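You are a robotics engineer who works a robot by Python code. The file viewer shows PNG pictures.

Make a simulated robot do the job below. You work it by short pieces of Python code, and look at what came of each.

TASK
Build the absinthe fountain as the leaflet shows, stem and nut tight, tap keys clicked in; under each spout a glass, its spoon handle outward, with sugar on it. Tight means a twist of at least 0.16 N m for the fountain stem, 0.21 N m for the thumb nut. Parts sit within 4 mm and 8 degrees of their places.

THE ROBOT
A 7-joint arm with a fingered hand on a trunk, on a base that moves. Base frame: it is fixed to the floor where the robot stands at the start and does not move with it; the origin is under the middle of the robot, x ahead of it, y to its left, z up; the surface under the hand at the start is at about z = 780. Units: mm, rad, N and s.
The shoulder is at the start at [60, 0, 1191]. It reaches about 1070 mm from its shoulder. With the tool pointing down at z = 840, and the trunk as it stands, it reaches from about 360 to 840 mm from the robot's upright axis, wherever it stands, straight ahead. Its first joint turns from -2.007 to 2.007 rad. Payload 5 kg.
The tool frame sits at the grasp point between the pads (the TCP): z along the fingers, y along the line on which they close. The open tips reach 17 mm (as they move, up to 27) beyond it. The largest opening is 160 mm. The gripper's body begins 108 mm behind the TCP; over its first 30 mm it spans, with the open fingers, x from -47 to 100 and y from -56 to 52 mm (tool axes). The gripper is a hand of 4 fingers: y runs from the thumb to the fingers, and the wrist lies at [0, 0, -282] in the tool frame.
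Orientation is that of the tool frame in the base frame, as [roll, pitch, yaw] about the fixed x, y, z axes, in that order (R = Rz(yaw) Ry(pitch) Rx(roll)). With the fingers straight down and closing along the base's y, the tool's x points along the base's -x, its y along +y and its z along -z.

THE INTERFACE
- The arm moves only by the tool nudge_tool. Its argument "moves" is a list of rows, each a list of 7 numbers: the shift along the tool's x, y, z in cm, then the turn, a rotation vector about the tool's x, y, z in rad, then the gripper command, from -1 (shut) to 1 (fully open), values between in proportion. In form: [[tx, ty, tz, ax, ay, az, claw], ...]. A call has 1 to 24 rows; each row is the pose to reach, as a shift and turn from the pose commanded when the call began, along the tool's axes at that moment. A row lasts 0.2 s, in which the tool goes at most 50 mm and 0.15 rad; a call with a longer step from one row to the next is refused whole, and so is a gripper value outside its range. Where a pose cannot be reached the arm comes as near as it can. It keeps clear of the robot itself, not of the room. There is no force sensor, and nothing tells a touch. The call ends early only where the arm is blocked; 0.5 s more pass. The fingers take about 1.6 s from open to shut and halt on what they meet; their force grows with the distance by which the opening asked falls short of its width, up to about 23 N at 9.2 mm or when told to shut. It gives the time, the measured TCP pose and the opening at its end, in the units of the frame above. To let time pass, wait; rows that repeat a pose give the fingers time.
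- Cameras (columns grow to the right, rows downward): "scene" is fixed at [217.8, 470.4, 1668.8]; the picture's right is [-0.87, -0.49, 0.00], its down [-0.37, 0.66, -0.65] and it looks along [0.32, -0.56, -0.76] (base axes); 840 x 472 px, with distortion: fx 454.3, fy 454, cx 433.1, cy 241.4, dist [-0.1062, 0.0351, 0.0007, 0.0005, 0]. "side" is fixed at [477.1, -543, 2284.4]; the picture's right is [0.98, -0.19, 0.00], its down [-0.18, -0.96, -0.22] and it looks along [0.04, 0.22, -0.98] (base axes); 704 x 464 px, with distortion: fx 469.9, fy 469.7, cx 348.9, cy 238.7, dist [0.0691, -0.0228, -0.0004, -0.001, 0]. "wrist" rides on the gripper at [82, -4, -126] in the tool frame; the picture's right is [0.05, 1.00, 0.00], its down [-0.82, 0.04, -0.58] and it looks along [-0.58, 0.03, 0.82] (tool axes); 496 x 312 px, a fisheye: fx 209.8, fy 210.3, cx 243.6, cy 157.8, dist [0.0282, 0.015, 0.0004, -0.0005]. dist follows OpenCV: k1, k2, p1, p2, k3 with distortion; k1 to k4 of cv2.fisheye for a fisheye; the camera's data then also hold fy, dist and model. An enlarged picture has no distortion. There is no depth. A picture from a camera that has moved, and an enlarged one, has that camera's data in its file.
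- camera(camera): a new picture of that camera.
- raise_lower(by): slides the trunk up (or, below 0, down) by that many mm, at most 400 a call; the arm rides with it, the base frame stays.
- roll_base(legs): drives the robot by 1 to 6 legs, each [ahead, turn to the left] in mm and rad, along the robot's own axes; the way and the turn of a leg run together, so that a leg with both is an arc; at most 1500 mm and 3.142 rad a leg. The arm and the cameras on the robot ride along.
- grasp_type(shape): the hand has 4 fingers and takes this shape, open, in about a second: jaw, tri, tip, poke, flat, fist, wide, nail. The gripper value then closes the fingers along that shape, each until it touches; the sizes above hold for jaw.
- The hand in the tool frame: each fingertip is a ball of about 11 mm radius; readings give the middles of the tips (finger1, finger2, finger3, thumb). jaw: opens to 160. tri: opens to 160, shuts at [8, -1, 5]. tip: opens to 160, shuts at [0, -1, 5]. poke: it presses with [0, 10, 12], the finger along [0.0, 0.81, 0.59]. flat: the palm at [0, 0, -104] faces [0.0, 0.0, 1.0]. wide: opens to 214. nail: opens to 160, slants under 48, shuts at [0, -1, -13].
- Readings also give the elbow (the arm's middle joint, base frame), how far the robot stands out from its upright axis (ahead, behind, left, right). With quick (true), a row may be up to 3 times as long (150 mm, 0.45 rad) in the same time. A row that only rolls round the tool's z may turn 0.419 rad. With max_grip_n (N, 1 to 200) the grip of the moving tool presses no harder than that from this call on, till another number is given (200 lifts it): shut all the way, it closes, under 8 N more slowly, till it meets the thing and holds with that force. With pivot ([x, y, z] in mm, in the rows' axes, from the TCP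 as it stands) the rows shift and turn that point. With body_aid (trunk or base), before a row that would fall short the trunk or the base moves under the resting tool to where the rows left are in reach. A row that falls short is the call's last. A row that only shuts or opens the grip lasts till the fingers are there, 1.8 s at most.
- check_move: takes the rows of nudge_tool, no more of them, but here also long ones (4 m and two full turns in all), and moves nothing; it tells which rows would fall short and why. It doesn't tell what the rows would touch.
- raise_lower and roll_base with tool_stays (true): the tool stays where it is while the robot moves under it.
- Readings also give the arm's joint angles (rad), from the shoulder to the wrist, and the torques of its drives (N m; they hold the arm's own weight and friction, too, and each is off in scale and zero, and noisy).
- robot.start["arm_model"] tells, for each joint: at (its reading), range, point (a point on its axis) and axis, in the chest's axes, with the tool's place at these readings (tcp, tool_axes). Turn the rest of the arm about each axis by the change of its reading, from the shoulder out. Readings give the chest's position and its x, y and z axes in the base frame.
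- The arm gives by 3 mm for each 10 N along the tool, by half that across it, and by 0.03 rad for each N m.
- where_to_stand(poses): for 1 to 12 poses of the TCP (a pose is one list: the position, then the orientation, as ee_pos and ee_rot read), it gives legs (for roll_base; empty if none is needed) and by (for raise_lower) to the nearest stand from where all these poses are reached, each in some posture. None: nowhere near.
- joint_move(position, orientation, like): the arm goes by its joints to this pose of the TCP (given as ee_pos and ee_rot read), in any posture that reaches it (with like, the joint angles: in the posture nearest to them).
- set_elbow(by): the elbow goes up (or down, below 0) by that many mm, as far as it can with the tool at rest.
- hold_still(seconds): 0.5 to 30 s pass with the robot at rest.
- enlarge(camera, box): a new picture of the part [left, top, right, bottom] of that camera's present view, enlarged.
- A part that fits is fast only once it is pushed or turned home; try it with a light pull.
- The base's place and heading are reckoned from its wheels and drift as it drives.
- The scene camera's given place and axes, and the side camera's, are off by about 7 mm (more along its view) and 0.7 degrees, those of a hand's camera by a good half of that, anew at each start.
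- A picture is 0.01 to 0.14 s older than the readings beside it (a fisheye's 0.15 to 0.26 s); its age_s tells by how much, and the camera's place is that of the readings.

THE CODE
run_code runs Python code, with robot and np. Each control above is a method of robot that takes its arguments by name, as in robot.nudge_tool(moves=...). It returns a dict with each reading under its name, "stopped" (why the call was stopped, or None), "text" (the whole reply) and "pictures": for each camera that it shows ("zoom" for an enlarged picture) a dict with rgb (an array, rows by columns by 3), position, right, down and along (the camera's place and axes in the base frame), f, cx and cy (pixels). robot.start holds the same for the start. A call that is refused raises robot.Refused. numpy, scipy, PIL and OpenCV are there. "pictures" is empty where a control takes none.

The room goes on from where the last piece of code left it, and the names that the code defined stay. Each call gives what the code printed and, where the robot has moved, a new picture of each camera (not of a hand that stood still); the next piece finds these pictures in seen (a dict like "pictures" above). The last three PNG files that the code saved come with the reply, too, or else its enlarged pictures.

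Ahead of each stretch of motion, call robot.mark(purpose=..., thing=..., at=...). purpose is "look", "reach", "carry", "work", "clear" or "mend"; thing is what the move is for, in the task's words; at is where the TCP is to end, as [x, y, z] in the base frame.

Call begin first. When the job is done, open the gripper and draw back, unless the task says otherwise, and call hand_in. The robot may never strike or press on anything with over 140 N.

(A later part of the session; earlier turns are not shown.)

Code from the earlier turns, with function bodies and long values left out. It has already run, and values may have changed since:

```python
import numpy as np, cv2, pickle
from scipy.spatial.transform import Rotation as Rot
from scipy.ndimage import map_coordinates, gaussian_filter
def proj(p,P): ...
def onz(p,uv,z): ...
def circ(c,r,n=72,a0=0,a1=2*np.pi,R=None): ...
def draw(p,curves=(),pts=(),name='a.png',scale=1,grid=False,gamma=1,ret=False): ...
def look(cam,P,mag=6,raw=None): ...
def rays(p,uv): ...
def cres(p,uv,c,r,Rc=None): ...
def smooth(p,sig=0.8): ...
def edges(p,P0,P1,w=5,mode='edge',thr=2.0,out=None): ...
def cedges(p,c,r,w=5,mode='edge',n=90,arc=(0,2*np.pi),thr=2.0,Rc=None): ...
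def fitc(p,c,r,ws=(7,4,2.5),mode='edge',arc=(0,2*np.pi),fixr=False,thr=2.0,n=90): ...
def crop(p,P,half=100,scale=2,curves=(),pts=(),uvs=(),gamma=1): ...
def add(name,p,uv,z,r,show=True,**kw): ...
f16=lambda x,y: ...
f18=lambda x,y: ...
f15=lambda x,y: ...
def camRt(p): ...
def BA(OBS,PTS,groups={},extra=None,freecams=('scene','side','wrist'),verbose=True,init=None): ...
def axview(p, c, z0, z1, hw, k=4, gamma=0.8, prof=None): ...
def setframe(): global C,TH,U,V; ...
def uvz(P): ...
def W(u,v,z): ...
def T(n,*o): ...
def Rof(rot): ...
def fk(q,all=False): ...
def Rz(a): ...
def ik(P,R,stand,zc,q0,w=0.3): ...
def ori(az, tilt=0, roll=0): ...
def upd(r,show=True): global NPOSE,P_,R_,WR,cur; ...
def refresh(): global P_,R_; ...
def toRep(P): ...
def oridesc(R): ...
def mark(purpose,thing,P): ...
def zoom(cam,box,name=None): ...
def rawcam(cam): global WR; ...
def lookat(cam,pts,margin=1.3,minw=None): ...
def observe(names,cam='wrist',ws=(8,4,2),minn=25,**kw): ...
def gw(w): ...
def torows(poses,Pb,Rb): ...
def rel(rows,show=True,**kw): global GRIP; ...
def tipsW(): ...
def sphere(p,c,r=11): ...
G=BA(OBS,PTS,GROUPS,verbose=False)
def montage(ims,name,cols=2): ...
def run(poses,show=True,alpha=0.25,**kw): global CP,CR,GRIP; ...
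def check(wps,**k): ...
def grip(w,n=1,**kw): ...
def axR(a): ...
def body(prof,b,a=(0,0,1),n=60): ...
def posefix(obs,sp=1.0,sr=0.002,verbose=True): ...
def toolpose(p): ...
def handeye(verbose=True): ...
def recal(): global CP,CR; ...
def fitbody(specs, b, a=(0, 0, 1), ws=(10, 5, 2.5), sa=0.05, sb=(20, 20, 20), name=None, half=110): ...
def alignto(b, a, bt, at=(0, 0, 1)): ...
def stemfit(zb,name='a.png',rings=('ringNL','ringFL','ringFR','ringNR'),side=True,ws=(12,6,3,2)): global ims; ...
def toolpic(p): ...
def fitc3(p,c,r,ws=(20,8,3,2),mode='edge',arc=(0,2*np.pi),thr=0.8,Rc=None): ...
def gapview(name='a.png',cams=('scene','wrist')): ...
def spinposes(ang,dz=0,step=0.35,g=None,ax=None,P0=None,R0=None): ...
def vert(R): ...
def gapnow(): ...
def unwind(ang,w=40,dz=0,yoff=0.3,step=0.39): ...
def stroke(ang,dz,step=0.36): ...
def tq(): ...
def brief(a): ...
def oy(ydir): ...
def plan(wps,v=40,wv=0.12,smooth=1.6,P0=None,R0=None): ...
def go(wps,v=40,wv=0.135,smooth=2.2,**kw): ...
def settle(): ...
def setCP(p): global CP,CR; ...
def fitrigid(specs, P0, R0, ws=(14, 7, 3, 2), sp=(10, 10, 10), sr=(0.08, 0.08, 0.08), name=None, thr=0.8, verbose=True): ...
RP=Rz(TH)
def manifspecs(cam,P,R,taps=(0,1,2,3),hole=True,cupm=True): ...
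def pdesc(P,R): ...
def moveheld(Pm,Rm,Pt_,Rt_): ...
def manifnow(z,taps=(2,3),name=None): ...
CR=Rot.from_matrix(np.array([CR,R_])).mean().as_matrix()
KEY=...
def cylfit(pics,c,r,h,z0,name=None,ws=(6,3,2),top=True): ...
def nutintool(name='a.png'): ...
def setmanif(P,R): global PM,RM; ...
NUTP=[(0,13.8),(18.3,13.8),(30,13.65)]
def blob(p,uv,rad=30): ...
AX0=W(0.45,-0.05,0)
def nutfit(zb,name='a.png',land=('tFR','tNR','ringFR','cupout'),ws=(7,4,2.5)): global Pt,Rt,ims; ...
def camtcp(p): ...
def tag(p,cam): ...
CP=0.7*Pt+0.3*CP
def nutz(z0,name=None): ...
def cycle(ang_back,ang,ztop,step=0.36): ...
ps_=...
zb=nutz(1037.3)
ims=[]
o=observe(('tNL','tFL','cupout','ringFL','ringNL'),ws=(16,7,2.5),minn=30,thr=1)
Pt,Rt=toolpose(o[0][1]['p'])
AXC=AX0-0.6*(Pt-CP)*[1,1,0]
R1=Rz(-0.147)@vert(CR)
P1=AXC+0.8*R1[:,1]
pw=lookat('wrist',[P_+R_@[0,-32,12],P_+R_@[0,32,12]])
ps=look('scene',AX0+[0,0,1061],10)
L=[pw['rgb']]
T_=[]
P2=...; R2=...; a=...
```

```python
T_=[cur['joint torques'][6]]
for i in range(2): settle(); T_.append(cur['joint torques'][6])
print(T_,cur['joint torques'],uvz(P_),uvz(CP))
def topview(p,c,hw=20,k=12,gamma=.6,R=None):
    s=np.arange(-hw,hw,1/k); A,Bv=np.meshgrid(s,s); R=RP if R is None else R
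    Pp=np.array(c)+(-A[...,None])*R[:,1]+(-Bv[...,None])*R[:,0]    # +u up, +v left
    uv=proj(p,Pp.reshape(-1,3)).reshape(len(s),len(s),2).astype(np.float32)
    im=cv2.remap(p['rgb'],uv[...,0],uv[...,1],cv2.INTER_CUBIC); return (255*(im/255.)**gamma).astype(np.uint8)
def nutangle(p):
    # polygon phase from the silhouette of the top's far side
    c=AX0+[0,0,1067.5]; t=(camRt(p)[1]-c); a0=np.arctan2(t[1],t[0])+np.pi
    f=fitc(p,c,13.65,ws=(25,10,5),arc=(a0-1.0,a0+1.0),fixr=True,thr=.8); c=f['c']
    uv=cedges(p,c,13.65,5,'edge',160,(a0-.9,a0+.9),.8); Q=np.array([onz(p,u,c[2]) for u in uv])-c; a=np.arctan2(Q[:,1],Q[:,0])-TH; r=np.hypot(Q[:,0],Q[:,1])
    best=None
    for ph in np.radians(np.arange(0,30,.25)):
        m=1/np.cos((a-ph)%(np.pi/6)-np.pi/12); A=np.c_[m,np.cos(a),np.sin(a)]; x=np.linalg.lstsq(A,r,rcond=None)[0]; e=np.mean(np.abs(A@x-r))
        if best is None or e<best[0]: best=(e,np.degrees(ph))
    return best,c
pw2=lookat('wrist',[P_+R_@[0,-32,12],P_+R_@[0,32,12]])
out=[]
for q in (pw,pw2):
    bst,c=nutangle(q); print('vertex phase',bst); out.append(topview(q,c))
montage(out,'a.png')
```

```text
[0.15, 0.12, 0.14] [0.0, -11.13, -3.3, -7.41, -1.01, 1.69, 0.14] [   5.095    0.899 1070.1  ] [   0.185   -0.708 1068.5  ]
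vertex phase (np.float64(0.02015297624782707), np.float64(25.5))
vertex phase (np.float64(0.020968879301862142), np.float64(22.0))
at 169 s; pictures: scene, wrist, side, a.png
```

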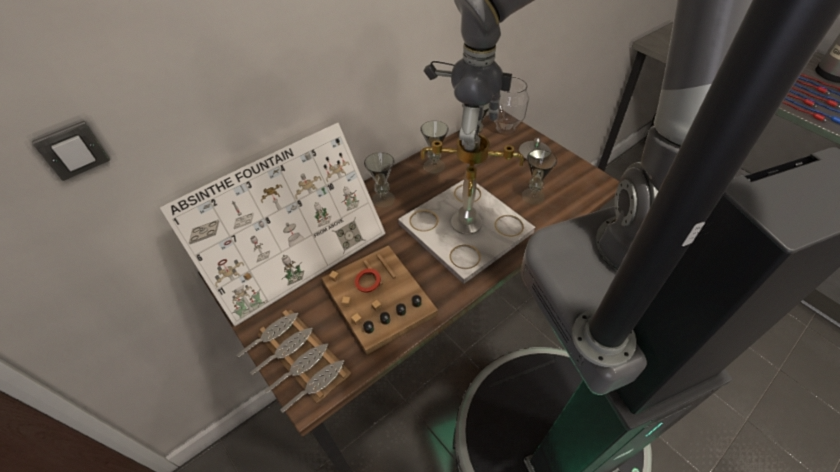

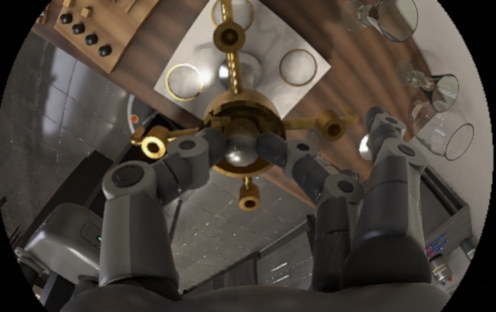

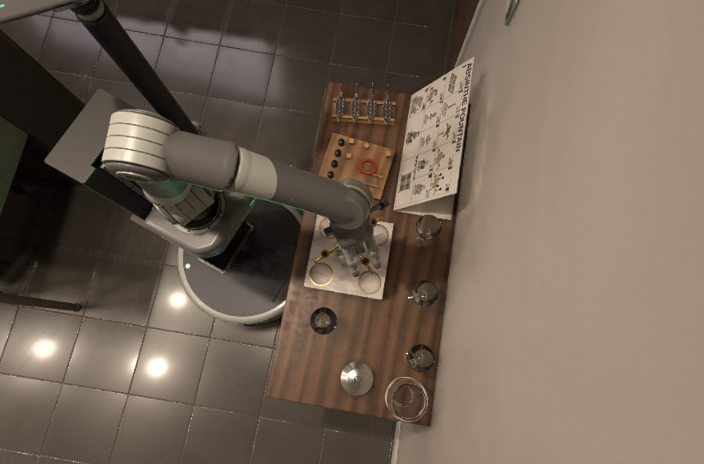

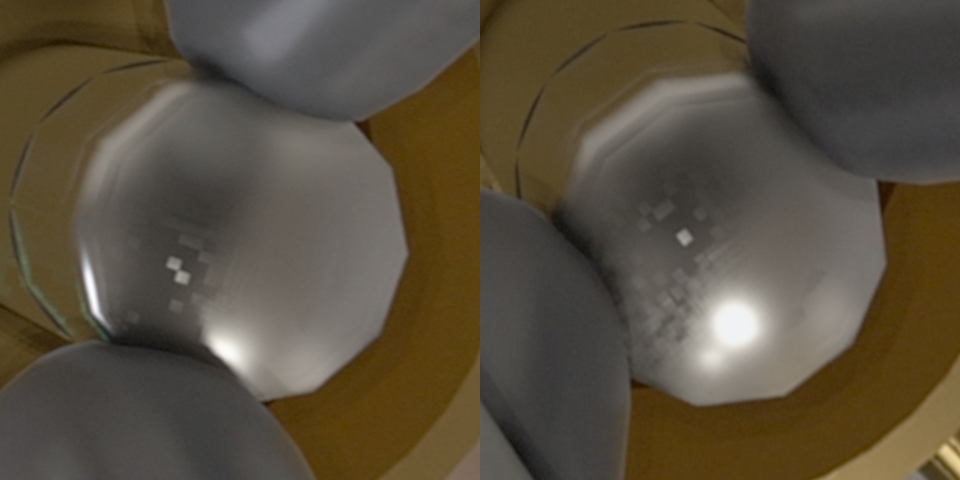

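```python
AXC=AX0-np.array([0.3,0,0])@RP.T
R1=Rz(0.35)@vert(CR)@Rot.from_rotvec([-0.06,0,0]).as_matrix(); yh=vert(R1)[:,1]; P1=AXC+1.0*yh
mark('work','thumb nut',P1+[0,0,1066.5])
Rm_=lambda k:Rot.from_matrix(np.array([CR,R1])).mean([1-k,k]).as_matrix()
r=run([((CP+P_)/2+[0,0,1],Rm_(.05),gw(24)),(P1+[0,0,1074],Rm_(.25),gw(31)),(P1+[0,0,1075],Rm_(.6),gw(32)),(P1+[0,0,1074],Rm_(.9),gw(31)),(P1+[0,0,1071],R1,gw(28.5)),(P1+[0,0,1068],R1,gw(27)),(P1+[0,0,1066],R1,gw(25.5)),(P1+[0,0,1065.5],R1,gw(23))],alpha=0)
r=run([(CP,CR,-1)],alpha=0); settle(); print(uvz(P_),cur['width'],cur['fingertips'],cur['joint torques'])
pw=lookat('wrist',[P_+R_@[0,-32,12],P_+R_@[0,32,12]]); ps=look('scene',AX0+[0,0,1061],10); print(nutangle(pw)[0])
montage([draw(q,ret=True,gamma=.7) for q in (ps,pw)],'a.png')
```

```text
t 171.0 stop None uvz [   2.2   -0.7 1069.9] ori z=[ 0.048 -0.032 -0.998] ydir=-35.2 yz=0.058 w 28.1 
  q [0.353, 0.108, 0.735, 2.189, -0.403, 0.972, 0.49] tau [-2.13, -7.8, -1.8, -9.69, -0.36, -0.48, -0.01]
  cmd [   1.    -0.6 1065.5] err [ 1.2 -0.1  4.4] [0.002 0.001 0.005] rows 8 tips [-0.1, 20.1, 4.9] [-0.2, -25.0, 2.9]
t 171.6 stop None uvz [   2.1   -0.5 1069.7] ori z=[ 0.048 -0.032 -0.998] ydir=-35.2 yz=0.058 w 27.2 
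  q [0.353, 0.108, 0.735, 2.189, -0.403, 0.97, 0.49] tau [-1.27, -8.63, -1.65, -9.57, -0.4, -0.62, -0.04]
  cmd [   1.    -0.6 1065.5] err [1.1 0.1 4.2] [0.002 0.001 0.005] rows 1 tips [0.4, 18.9, 4.6] [0.3, -24.2, 3.4]
[   2.099   -0.498 1069.7  ] 27.3 [[29.3, 95.4, 4.6], [0.4, 18.9, 4.6], [-29.5, 95.2, 5.7], [-0.3, -24.1, 1.8]] [-1.33, -8.67, -2.08, -9.61, -0.38, -0.54, -0.05]
(np.float64(0.017728323559601578), np.float64(21.5))
at 172 s; pictures: scene, wrist, side, a.png
```

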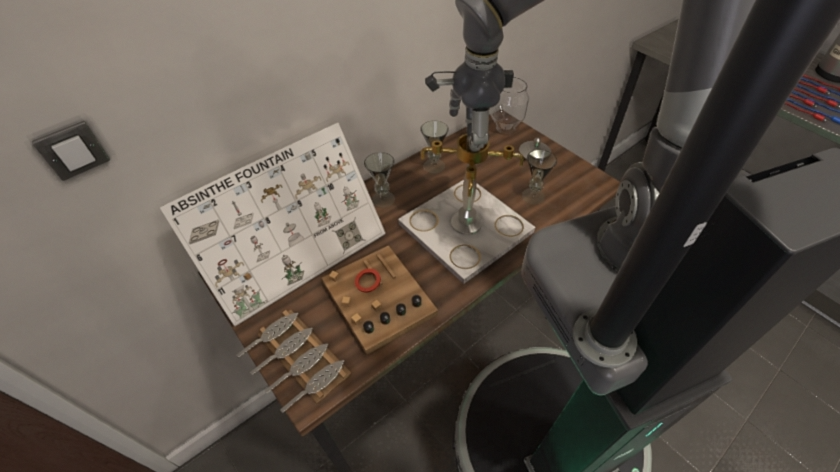

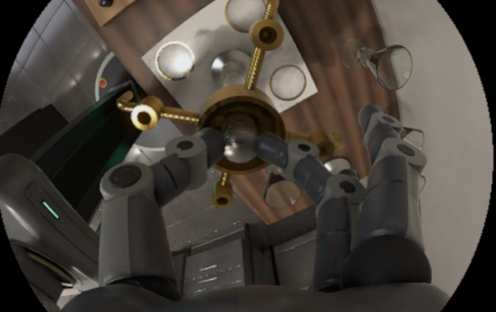

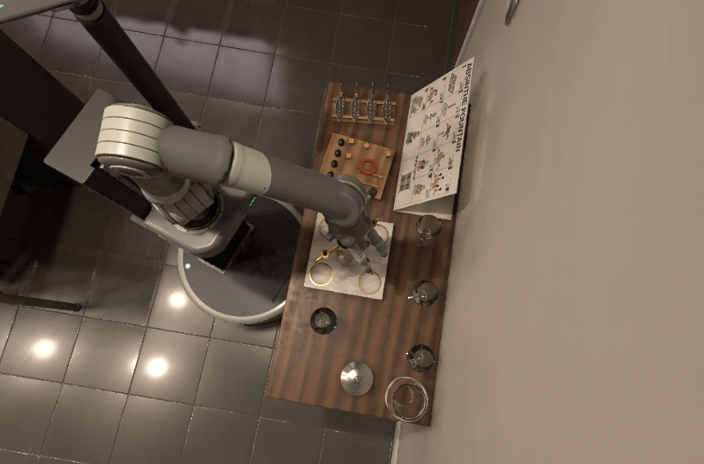

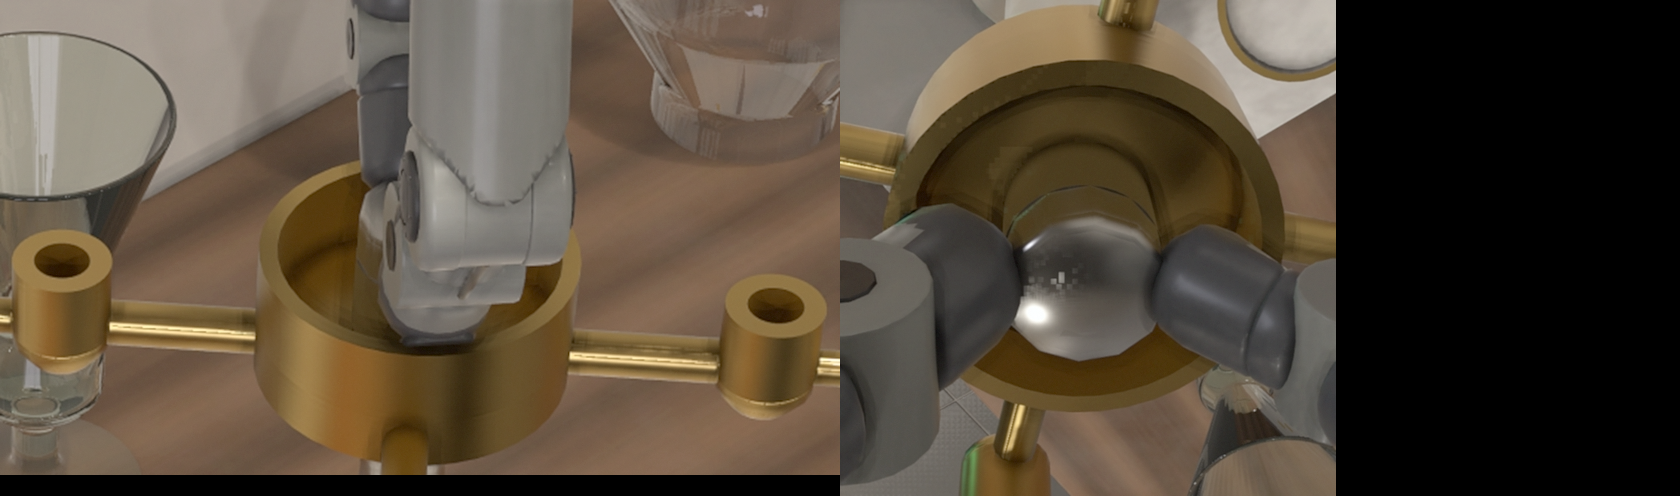

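```python
a=0; T_=[]
for k in range(3):
    d=0.13
    run(spinposes(d,2.3 if k==0 else 0,0.36,-1,ax=AXC),alpha=0,show=False); a+=d; brief(a); t1=cur['joint torques'][6]
    settle(); T_.append((t1+cur['joint torques'][6])/2+0.045); print('   tq',round(T_[-1],3),uvz(P_).round(1),cur['joint torques'])
    pw=lookat('wrist',[P_+R_@[0,-32,12],P_+R_@[0,32,12]]); print('   phase',nutangle(pw)[0])
    P2,R2=manifnow(1056,taps=(2,3))
    if abs(np.degrees(np.arctan2(*(RP.T@R2)[[1,0],0])))>1.8 or cur['stopped'] or T_[-1]>0.33: break
ps=look('scene',AX0+[0,0,1061],10); montage([draw(q,ret=True,gamma=.7) for q in (ps,pw)],'a.png')
```

```text
ang 0.13 tq 0.26 w 27.0 lag 0.0165 tips [0.4, 18.9, 4.6] [0.1, -23.9, 2.4] None
   tq 0.21 [   2.1   -0.6 1070.1] [-0.77, -10.91, -2.76, -10.45, -0.54, 0.13, 0.13]
   phase (np.float64(0.022399432321613587), np.float64(21.25))
  inliers sc:40/42 sc:37/39 sc:43/45 sc:48/48 sc:46/47 sc:48/48 sc:3/8 sc:0/3 sc:48/48 sc:48/48 si:33/36 si:43/44 si:48/48 si:48/48
fixed uvz [   0.82   -0.46 1055.79] lean [-0.002  0.001] yaw -1.24
ang 0.26 tq 0.25 w 26.5 lag 0.0065 tips [0.4, 18.9, 4.6] [0.1, -23.9, 2.4] None
   tq 0.25 [   0.6   -1.5 1070. ] [-0.97, -10.03, -1.71, -11.09, -0.18, -0.13, 0.22]
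   phase (np.float64(0.01963663613125465), np.float64(21.75))
  inliers sc:36/38 sc:41/42 sc:42/44 sc:48/48 sc:46/47 sc:48/48 sc:3/7 sc:3/11 sc:48/48 sc:48/48 si:44/45 si:46/47 si:48/48 si:48/48
fixed uvz [   0.94   -0.39 1055.77] lean [-0.001  0.002] yaw -1.33
ang 0.39 tq 0.27 w 26.5 lag 0.0095 tips [0.4, 18.9, 4.6] [0.1, -23.9, 2.4] None
   tq 0.245 [  -1.1   -2.7 1069.7] [-2.73, -10.25, -0.58, -12.38, 0.31, -0.96, 0.19]
   phase (np.float64(0.02077633890994014), np.float64(21.5))
  inliers sc:36/39 sc:34/39 sc:44/46 sc:48/48 sc:47/47 sc:48/48 sc:2/9 sc:0/1 sc:48/48 sc:48/48 si:37/40 si:41/46 si:48/48 si:48/48
fixed uvz [   1.06   -0.23 1055.79] lean [-0.001  0.002] yaw -1.36
at 176 s; pictures: scene, wrist, side, a.png
```

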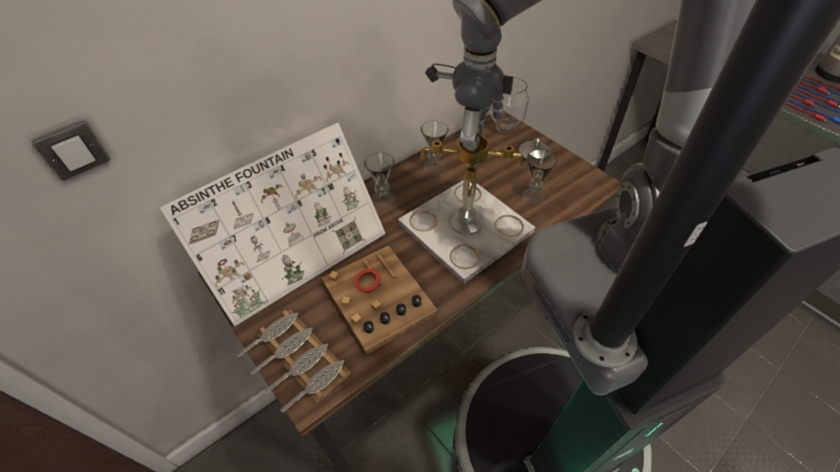

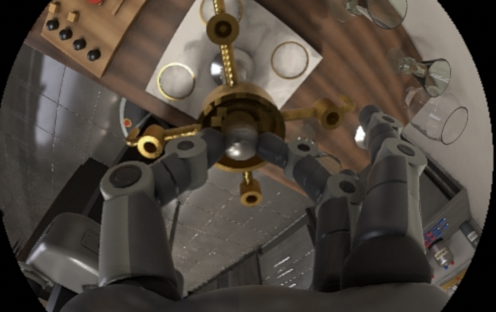

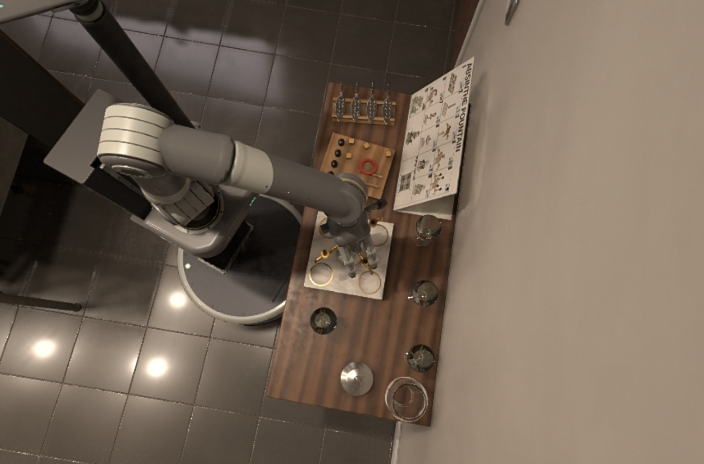

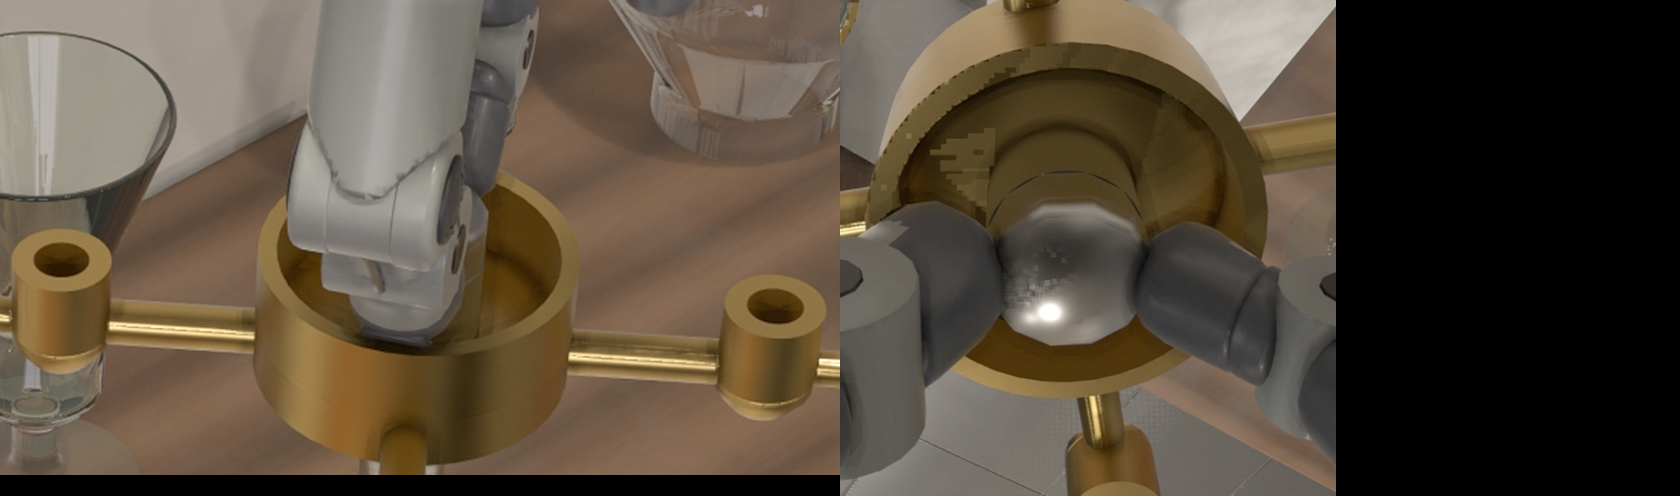

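```python
mark('clear','thumb nut',AXC+[0,0,1110])
CP=CP.copy()
r=run([((CP+P_)/2+[0,0,1.5],CR,gw(26)),(np.r_[AXC[:2],1076],CR,gw(32))],alpha=0,show=False)
CP=(CP+P_)/2
def wristcyl(c,r,h,z0,ws=(16,8,3),name=None):
    b=np.array([c[0],c[1],z0]); p=lookat('wrist',np.vstack([circ(b,r),circ(b+[0,0,h],r)]),1.5,50)
    sp=[(p,(0,0,h),r,'edge',(95,265)),(p,(0,0,0),r,'edge',(-70,70))]
    return fitrigid(sp,b,np.eye(3),ws=ws,sr=(1e-4,)*3,sp=(5,5,.05),name=name)[0]
k=KEY[3]; hov=np.array([k[0],k[1],850.])
mark('reach','tap key',hov)
r=go([(CP+[0,0,35],oy(-57),34,20),(W(-75,200,1100),oy(-45),34),(hov+[0,0,60],None,34),(hov,None,34,22)]); settle()
kb=wristcyl(k,11,17.5,k[2],name='a.png'); print(uvz(kb),uvz(k))
P2,R2=manifnow(1056,taps=(0,1,2,3)); setmanif(P2,R2)
```

```text
t 181.3 stop None uvz [-107.4  251.5  849.8] ori z=[-0.002 -0.001 -1.   ] ydir=-44.9 yz=-0.001 w 33.8 
  q [-0.545, 0.639, 0.527, 2.286, -0.962, 0.48, 2.1] tau [-2.22, -18.68, 1.37, -5.81, -0.41, -0.1, -0.01]
  cmd [-106.3  252.7  850. ] err [-1.1 -1.2 -0.2] [-0.001  0.002  0.003] rows 18 tips [0.3, 28.4, 5.3] [0.2, -28.2, 3.8]
  inliers wr:11/19 wr:22/33
[-106.575  250.33   800.886] [-106.298  252.671  800.879]
  inliers sc:41/42 sc:46/46 sc:47/47 sc:48/48 sc:4/7 sc:0/0 sc:44/46 sc:48/48 sc:48/48 sc:48/48 si:45/47 si:48/48 si:46/47 si:48/48 si:43/46 si:48/48 si:48/48 si:46/46
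fixed uvz [   0.84   -0.29 1055.94] lean [-0.001  0.001] yaw -1.29
at 182 s; pictures: scene, wrist, side, a.png
```

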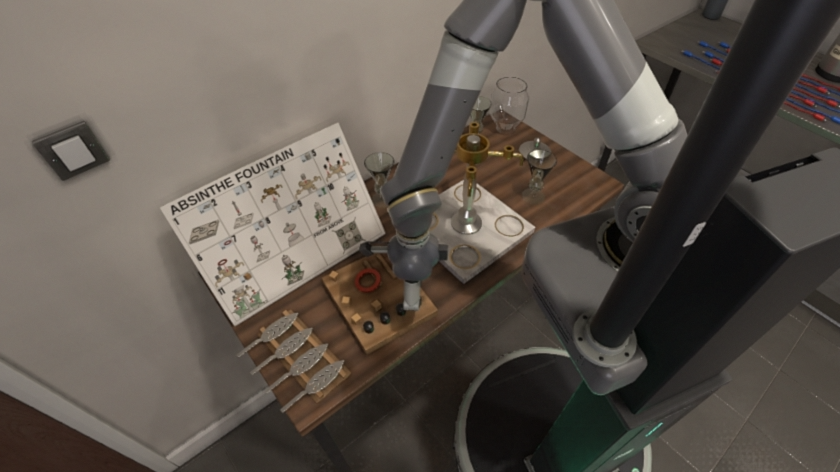

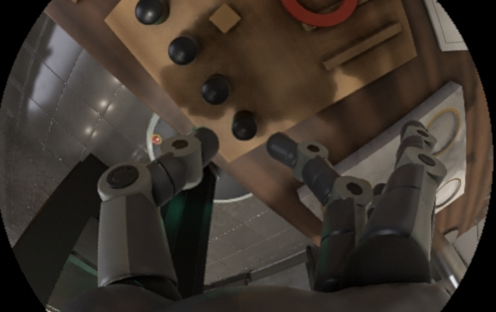

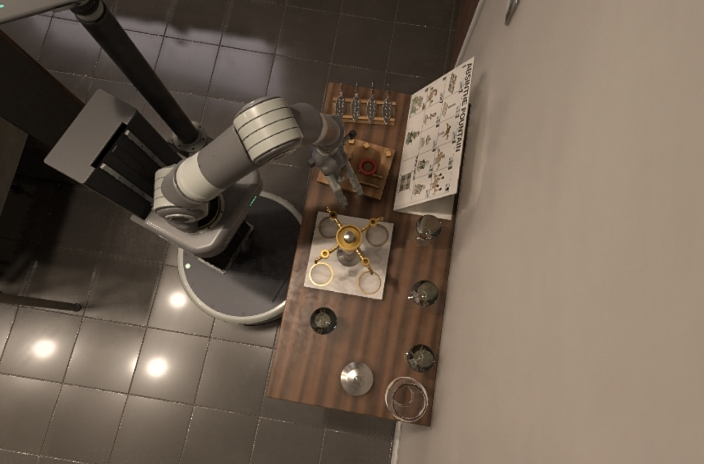

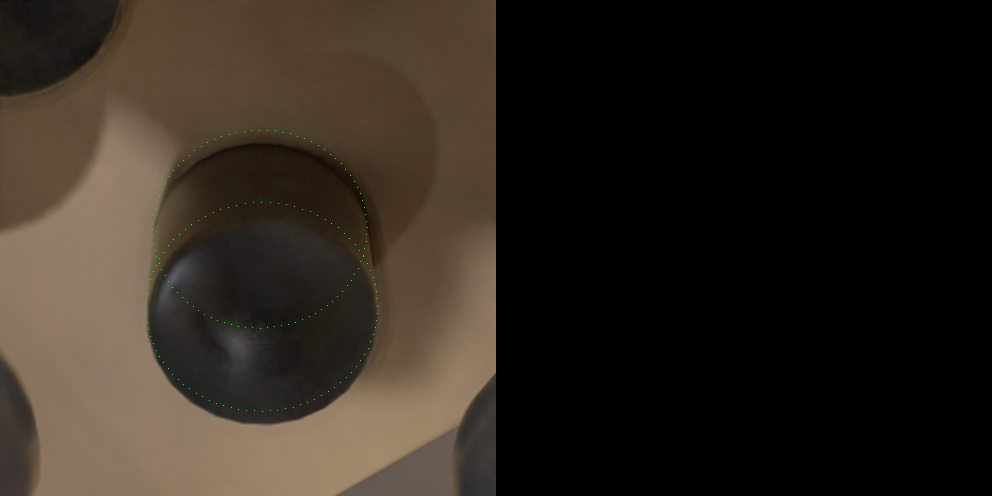

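```python
def score(specs,P,R,cap=10):
    tot=0
    for s in specs:
        p,c,r,mode=s[:4]; c=P+R@np.array(c,float); t=(camRt(p)[1]-c)@R; a0=np.arctan2(t[1],t[0])
        ar=(0,2*np.pi) if len(s)<5 or s[4] is None else (a0+np.radians(s[4][0]),a0+np.radians(s[4][1]))
        u=proj(p,circ(c,r,40,*ar,R)); n=proj(p,circ(c,r*1.02,40,*ar,R))-u; n/=np.linalg.norm(n,axis=1)[:,None]
        if '_g' not in p: p['_g']=gaussian_filter(np.sqrt(p['rgb'].astype(float)*255).mean(2),1.2)
        f=lambda q:map_coordinates(p['_g'],[q[:,1],q[:,0]],order=1,mode='nearest')
        g=f(u+2*n)-f(u-2*n)
        g={'up':g,'down':-g,'dark':(f(u+3*n)+f(u-3*n))/2-f(u)}.get(mode if isinstance(mode,str) else '',np.abs(g))
        tot+=np.clip(g,-cap,cap).mean()
    return tot
def coarse(specs,P,R,rng=(4,4,0),st=0.4,cap=10):
    ax=[np.arange(-r,r+1e-6,st) if r else [0] for r in rng]; best=(-1e9,None)
    for dx in ax[0]:
        for dy in ax[1]:
            for dz in ax[2]:
                Q=P+[dx,dy,dz]; s=score(specs,Q,R,cap)
                if s>best[0]: best=(s,Q)
    return best[1]
def wristcyl(c,r,h,z0,name=None,mode='up'):
    b=np.array([c[0],c[1],z0]); p=lookat('wrist',np.vstack([circ(b,r),circ(b+[0,0,h],r)]),1.7,60)
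    sp=[(p,(0,0,h),r,mode,(95,265)),(p,(0,0,0),r,mode,(-80,80))]
    b=coarse(sp,b,np.eye(3))
    b=fitrigid(sp,b,np.eye(3),ws=(4,2.5),sr=(1e-4,)*3,sp=(5,5,.05),name=name)[0]
    return b,toolpose(p)
kb,(Pt,Rt)=wristcyl(k,11,17.5,k[2],name='a.png'); print(uvz(kb),uvz(k),'tool',uvz(Pt),'key in tool',(kb-Pt)@Rt)
```

```text
inliers wr:37/48 wr:28/39
[-107.457  249.259  800.892] [-106.298  252.671  800.879] tool [-107.617  251.631  849.952] key in tool [-1.539  1.759 49.062]
at 182 s; pictures: a.png
```

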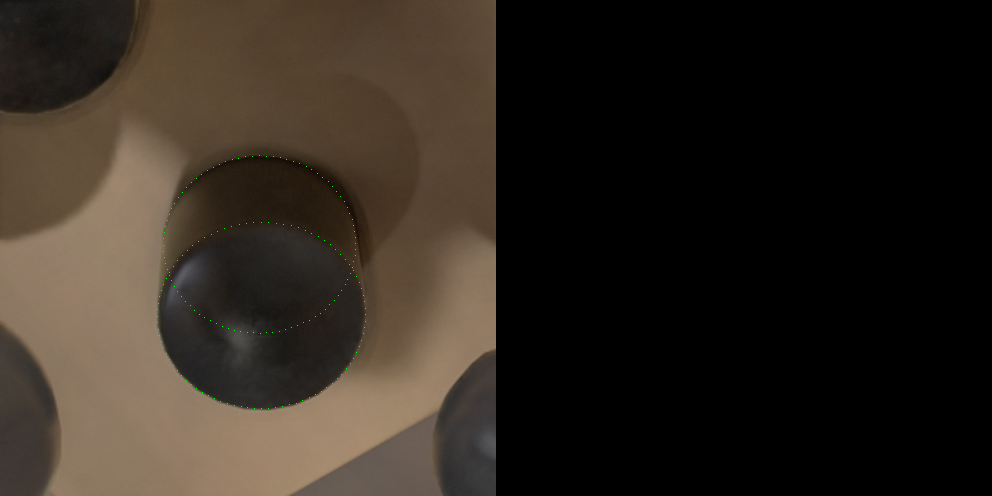

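```python
def pickkey(kin,ydir,z=818.2):
    global CP
    R1=oy(ydir); d=R_@(np.array(kin)-[0.3,-1.0,0]); d[2]=0
    tgt=CP+d*0.85; tgt[2]=z+0.5*(CP[2]-P_[2])
    mark('reach','tap key',tgt)
    go([(tgt+[0,0,15],R1,32,12),(tgt,None,32,9)],alpha=0); grip(0)
pickkey((kb-Pt)@Rt,-45)
pw=lookat('wrist',[P_+R_@[0,-32,8],P_+R_@[0,32,8]])
tap=G['tFR'][:3]; tgt=tap+[0,0,18+28]
mark('carry','tap key',tgt)
r=go([(CP+[0,0,28],None,0,10),(W(-100,235,960),None,0),(W(-70,170,1125),None,0),(tgt+[0,0,25]+20*V,None,0,35),(tgt,None,0,14)]); settle()
pw2=lookat('wrist',[P_+R_@[0,-40,20],P_+R_@[0,40,20]]); ps=look('scene',tap+[0,0,25],10); pd=look('side',tap,10)
montage([draw(q,ret=True,gamma=.65,grid=True) for q in (pw,pw2,ps,pd)],'a.png')
```

```text
t 183.2 stop None uvz [-105.7  250.2  819.6] ori z=[-0.002  0.002 -1.   ] ydir=-44.8 yz=-0.003 w 32.1 
  q [-0.614, 0.7, 0.435, 2.272, -1.016, 0.401, 2.182] tau [-1.0, -18.5, 0.03, -4.37, -0.3, 0.31, -0.03]
  cmd [-106.   249.5  818.2] err [0.3 0.7 1.4] [0.002 0.002 0.004] rows 6 tips [0.4, 27.2, 5.7] [0.2, -28.2, 3.8]
t 183.9 stop None uvz [-106.1  251.1  821.1] ori z=[-0.004  0.003 -1.   ] ydir=-44.8 yz=-0.005 w 19.6 
  q [-0.613, 0.7, 0.438, 2.272, -1.014, 0.401, 2.18] tau [-0.5, -16.92, -0.42, -5.43, -0.34, 0.25, -0.15]
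  cmd [-106.   249.5  818.2] err [-0.1  1.6  2.9] [0.003 0.004 0.004] rows 1 tips [0.5, 19.9, 7.6] [0.3, -24.0, 3.9]
t 188.7 stop None uvz [  54.9  -56.4 1094.9] ori z=[-0.003 -0.002 -1.   ] ydir=-44.9 yz=-0.001 w 17.3 
  q [0.428, 0.265, 0.724, 1.951, -0.531, 1.173, 0.517] tau [-1.01, -14.93, 0.05, -12.36, -0.15, -0.17, 0.02]
  cmd [  55.1  -57.  1094. ] err [-0.2  0.6  0.9] [-0.002  0.003  0.002] rows 22 tips [-0.1, 17.3, 6.5] [-0.5, -22.1, 2.4]
at 189 s; pictures: scene, wrist, side, a.png
```

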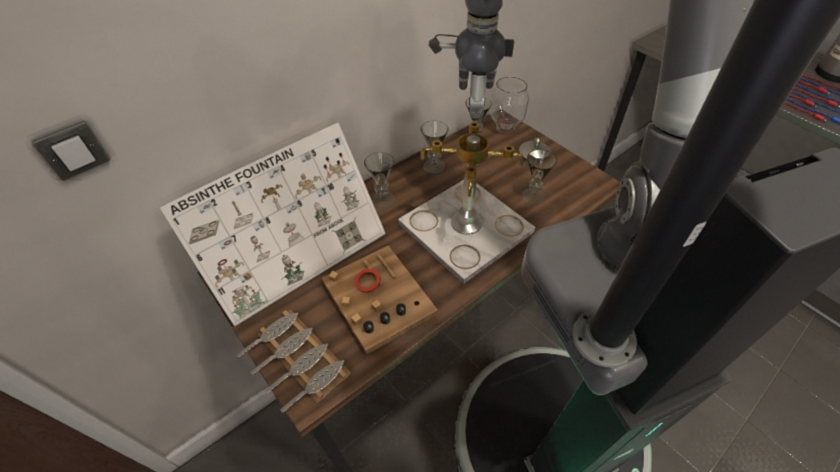

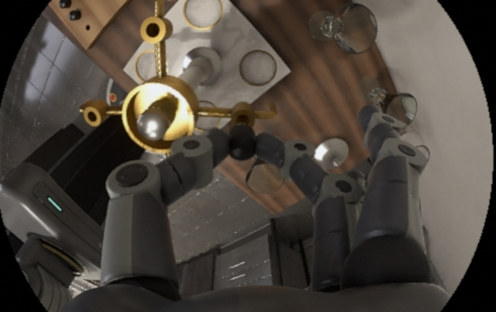

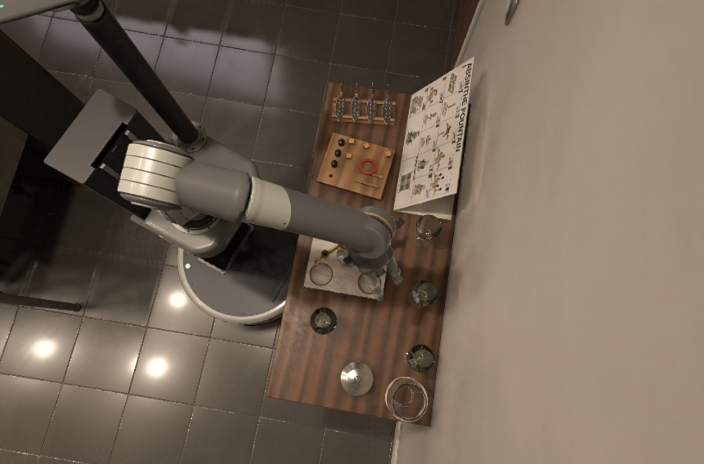

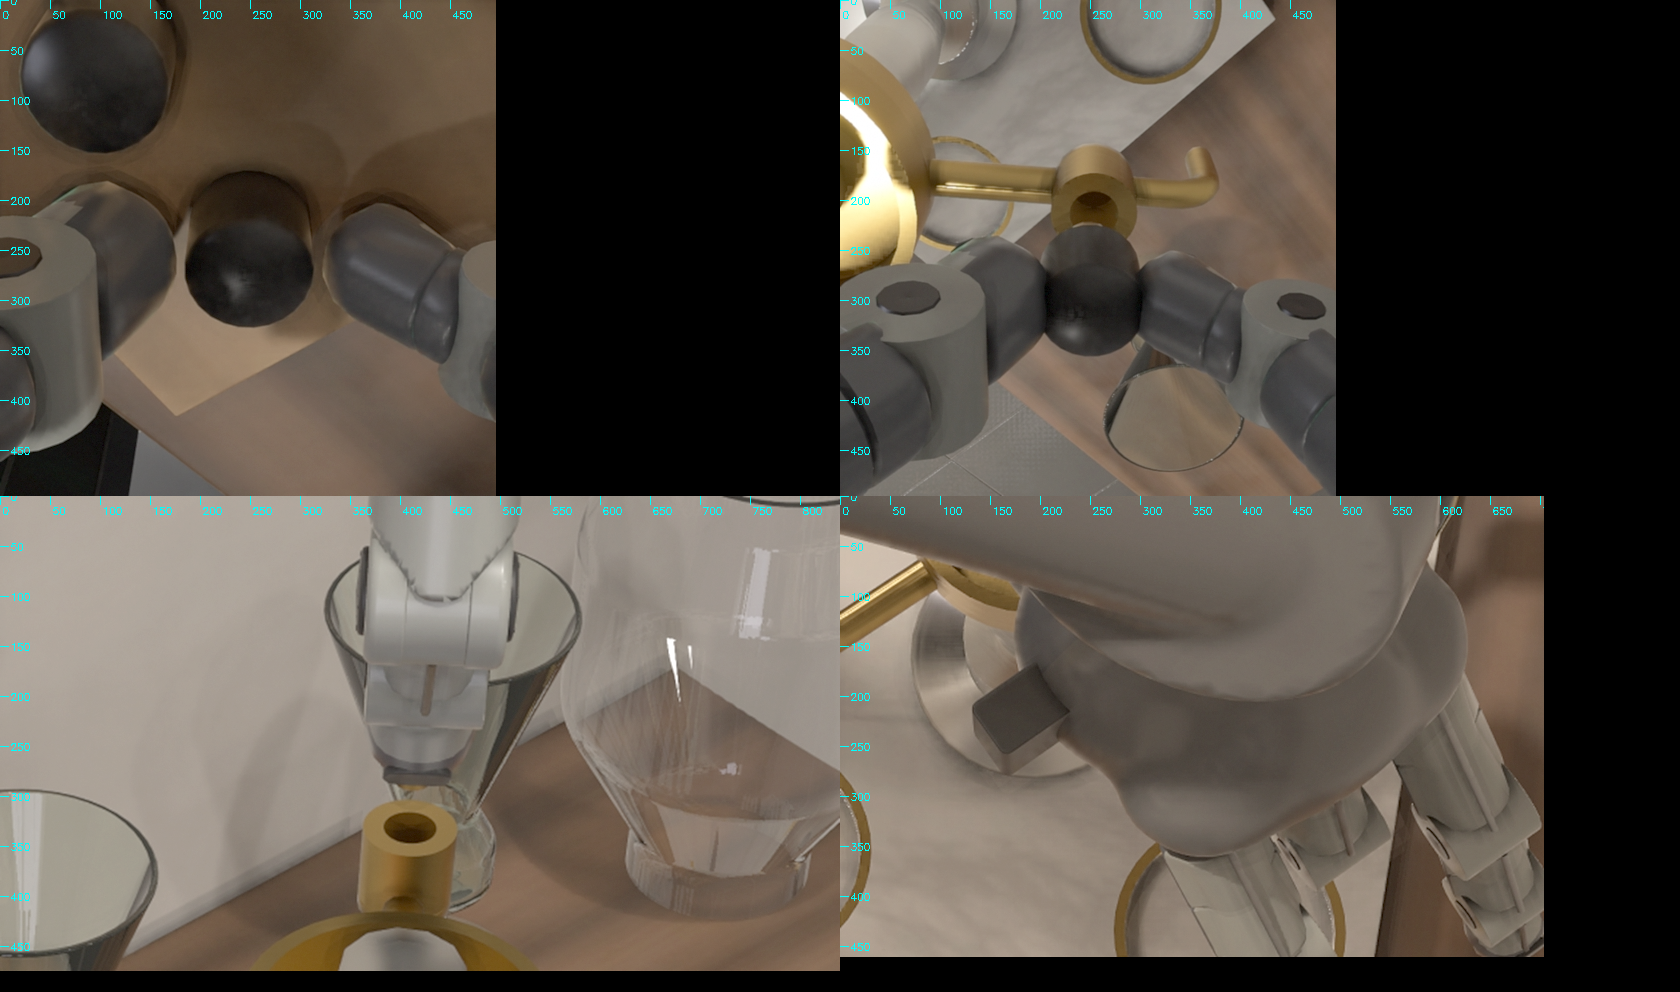

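```python
def fixtaps(names,verbose=True):
    global ims,Pt,Rt
    ims=[]; o=[x for x in observe(names,ws=(14,7,2.5),minn=30,thr=1) if abs(x[1]['r']-G[x[0]][3])<0.6]; posefix(o,sp=1.5,sr=.003); Pt,Rt=toolpose(o[0][1]['p']); print('tool',uvz(Pt).round(2),'reading',uvz(P_).round(2),'cmd',uvz(CP).round(2))
fixtaps(('tFR','tFL','cupout','ringFL','ringFR'))
def keyheld(name='a.png',zb=17.5,tilt=.03):
    p=lookat('wrist',[P_+R_@[0,-20,15],P_+R_@[0,20,15]],1.3,50); b=Pt+Rt@[0,-1,zb]; Rk=Rt@np.diag([1.,-1,-1])
    sp=[(p,(0,0,17.5),11,'up',(120,240)),(p,(0,0,0),11,'up',(-85,85))]
    b=coarse(sp,b,Rk,(3,3,0),.4)
    b,Rk=fitrigid(sp,b,Rk,ws=(6,4,2.5),sr=(tilt,tilt,1e-4),sp=(5,5,2))
    print('key base',pdesc(b,Rk),'in tool',((b-Pt)@Rt).round(2),(Rk[:,2]@Rt).round(3))
    ps=look('scene',b,12); cv=body([(17.5,11),(0,11),(-14,5.5)],b,Rk[:,2])+[circ(tap,6),circ(tap,11)]
    montage([draw(q,cv,ret=True,gamma=.6,scale=s) for q,s in ((p,1.3),(ps,1.1))],name)
    return b,Rk
kb,Rk=keyheld(); print('tap',uvz(tap))
```

```text
tFR wrist d [-1.6 -1. ] dr -0.01 59 0.23
tFL wrist d [-1.5 -0.7] dr 0.03 90 0.19
cupout wrist d [-1.7 -0.7] dr 0.16 78 0.4
ringFL wrist d [-0.9 -0.5] dr 0.05 90 0.15
ringFR wrist d [-1.  -0.6] dr -0.02 90 0.11
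posefix p097 [-0.2 -2.  -0.8 -2.3  0.5 -0.4] rms 0.28
tool [  55.2   -56.34 1094.67] reading [  54.87  -56.32 1095.  ] cmd [  55.05  -56.87 1094.25]
  inliers wr:45/48 wr:31/36
key base uvz [  54.46  -55.99 1077.74] lean [0.041 0.017] yaw 45.16 in tool [-0.24 -0.77 16.93] [ 0.039  0.017 -0.999]
tap [  55.092  -57.024 1048.032]
at 189 s; pictures: a.png
```

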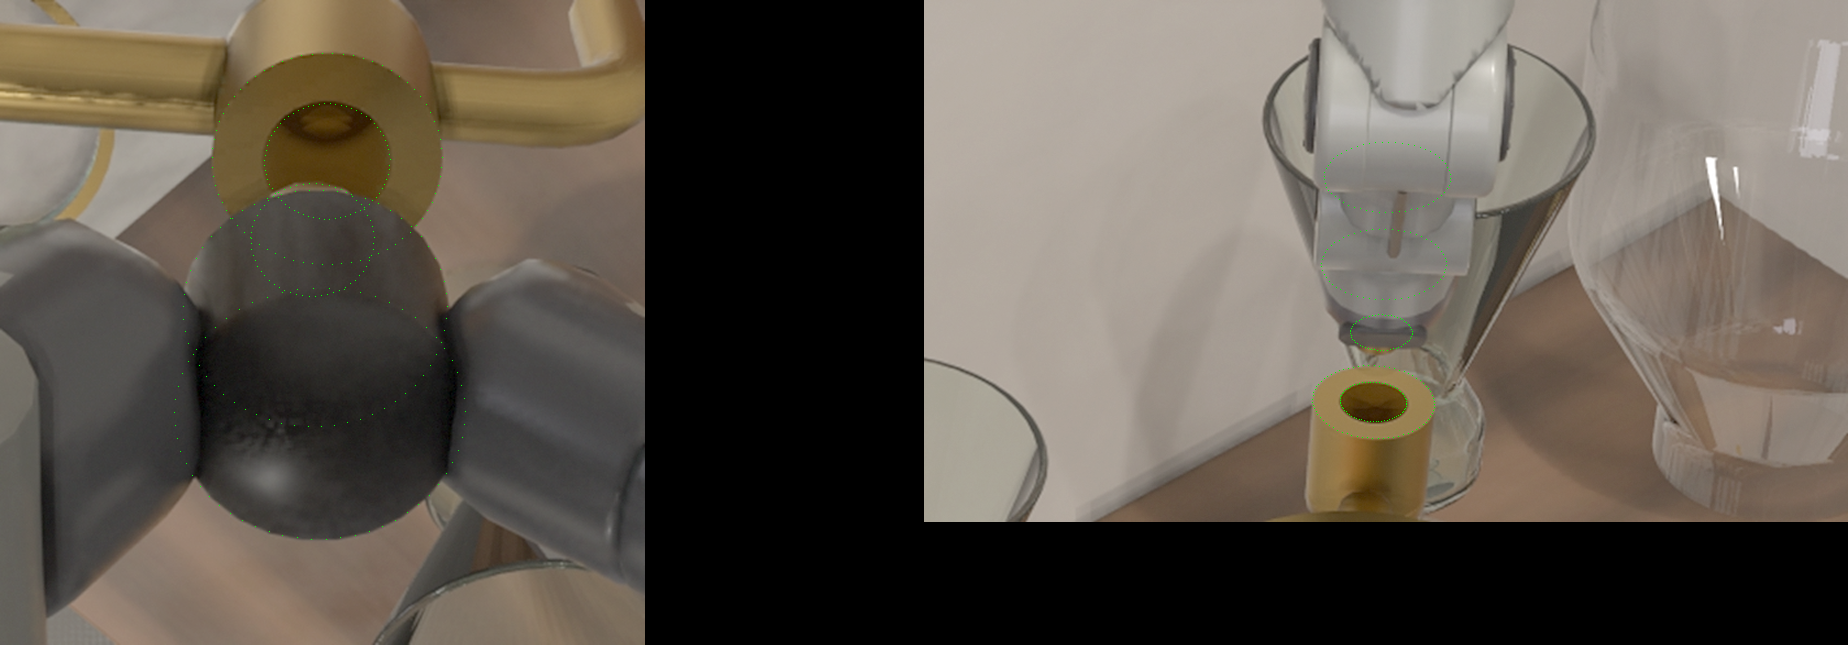

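```python
def keyz(z0,name=None):
    # height of the key's underside on the tap's axis, from the wrist camera
    p=lookat('wrist',np.vstack([circ(tap,12),circ(tap+[0,0,z0-tap[2]+18],12)]),1.4,50)
    sp=[(p,(0,0,17.5),11,'up',(130,230)),(p,(0,0,0),11,'up',(-70,70))]
    b=coarse(sp,np.r_[tap[:2],z0],np.eye(3),(0,0,7),.2)
    b=fitrigid(sp,b,np.eye(3),ws=(4,2.5),sr=(1e-4,)*3,sp=(.1,.1,3),verbose=False)[0]
    print('key underside above tap %.2f'%(b[2]-tap[2]),'in tool z %.2f'%((b-Pt)@Rt)[2])
    return draw(p,body([(17.5,11),(0,11)],b)+[circ(tap,11)],ret=True,gamma=.6)
def aimkey(kb,Rk,depth=6):
    global CP
    a_=Rk[:,2]*[.5,.5,1]; a_/=np.linalg.norm(a_); tip=kb-15*a_; dR=axR(a_).T
    off=0.4*(CP-P_)*[1,1,0]*0
    Pn=np.r_[tap[:2],tap[2]+4]+dR@(CP-tip); Rn=dR@CR
    mark('carry','tap key',Pn-[0,0,19])
    go([(Pn,Rn,0,7),(Pn-[0,0,4+depth],None,0,4)],alpha=0); settle()
aimkey(kb,Rk)
fixtaps(('tFL','cupout','ringFL','ringFR')); im=keyz(1057); montage([im,look('scene',tap+[0,0,10],12)['rgb']],'a.png')
```

```text
t 190.7 stop None uvz [  55.1  -57.2 1076.6] ori z=[ 0.017  0.006 -1.   ] ydir=-44.8 yz=0.008 w 17.2 
  q [0.426, 0.283, 0.716, 1.986, -0.517, 1.094, 0.548] tau [-2.55, -14.55, 1.04, -11.31, 0.04, -0.26, -0.01]
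  cmd [  55.3  -58.  1073.5] err [-0.2  0.8  3.1] [-0.002  0.003  0.003] rows 7 tips [-0.1, 17.3, 6.5] [-0.5, -22.1, 2.4]
tFL wrist d [-1.4  0.3] dr 0.02 87 0.19
cupout wrist d [-1.5 -0. ] dr 0.19 61 0.34
ringFL wrist d [-1.1 -0.1] dr 0.07 90 0.15
ringFR wrist d [-0.8 -0.2] dr 0.02 90 0.13
posefix p099 [ 0.9 -1.1 -0.2 -0.5 -2.3  0.8] rms 0.33
tool [  55.98  -57.3  1075.69] reading [  55.08  -57.1  1076.6 ] cmd [  55.34  -58.05 1073.54]
key underside above tap 7.12 in tool z 20.51
at 191 s; pictures: scene, wrist, side, a.png
```

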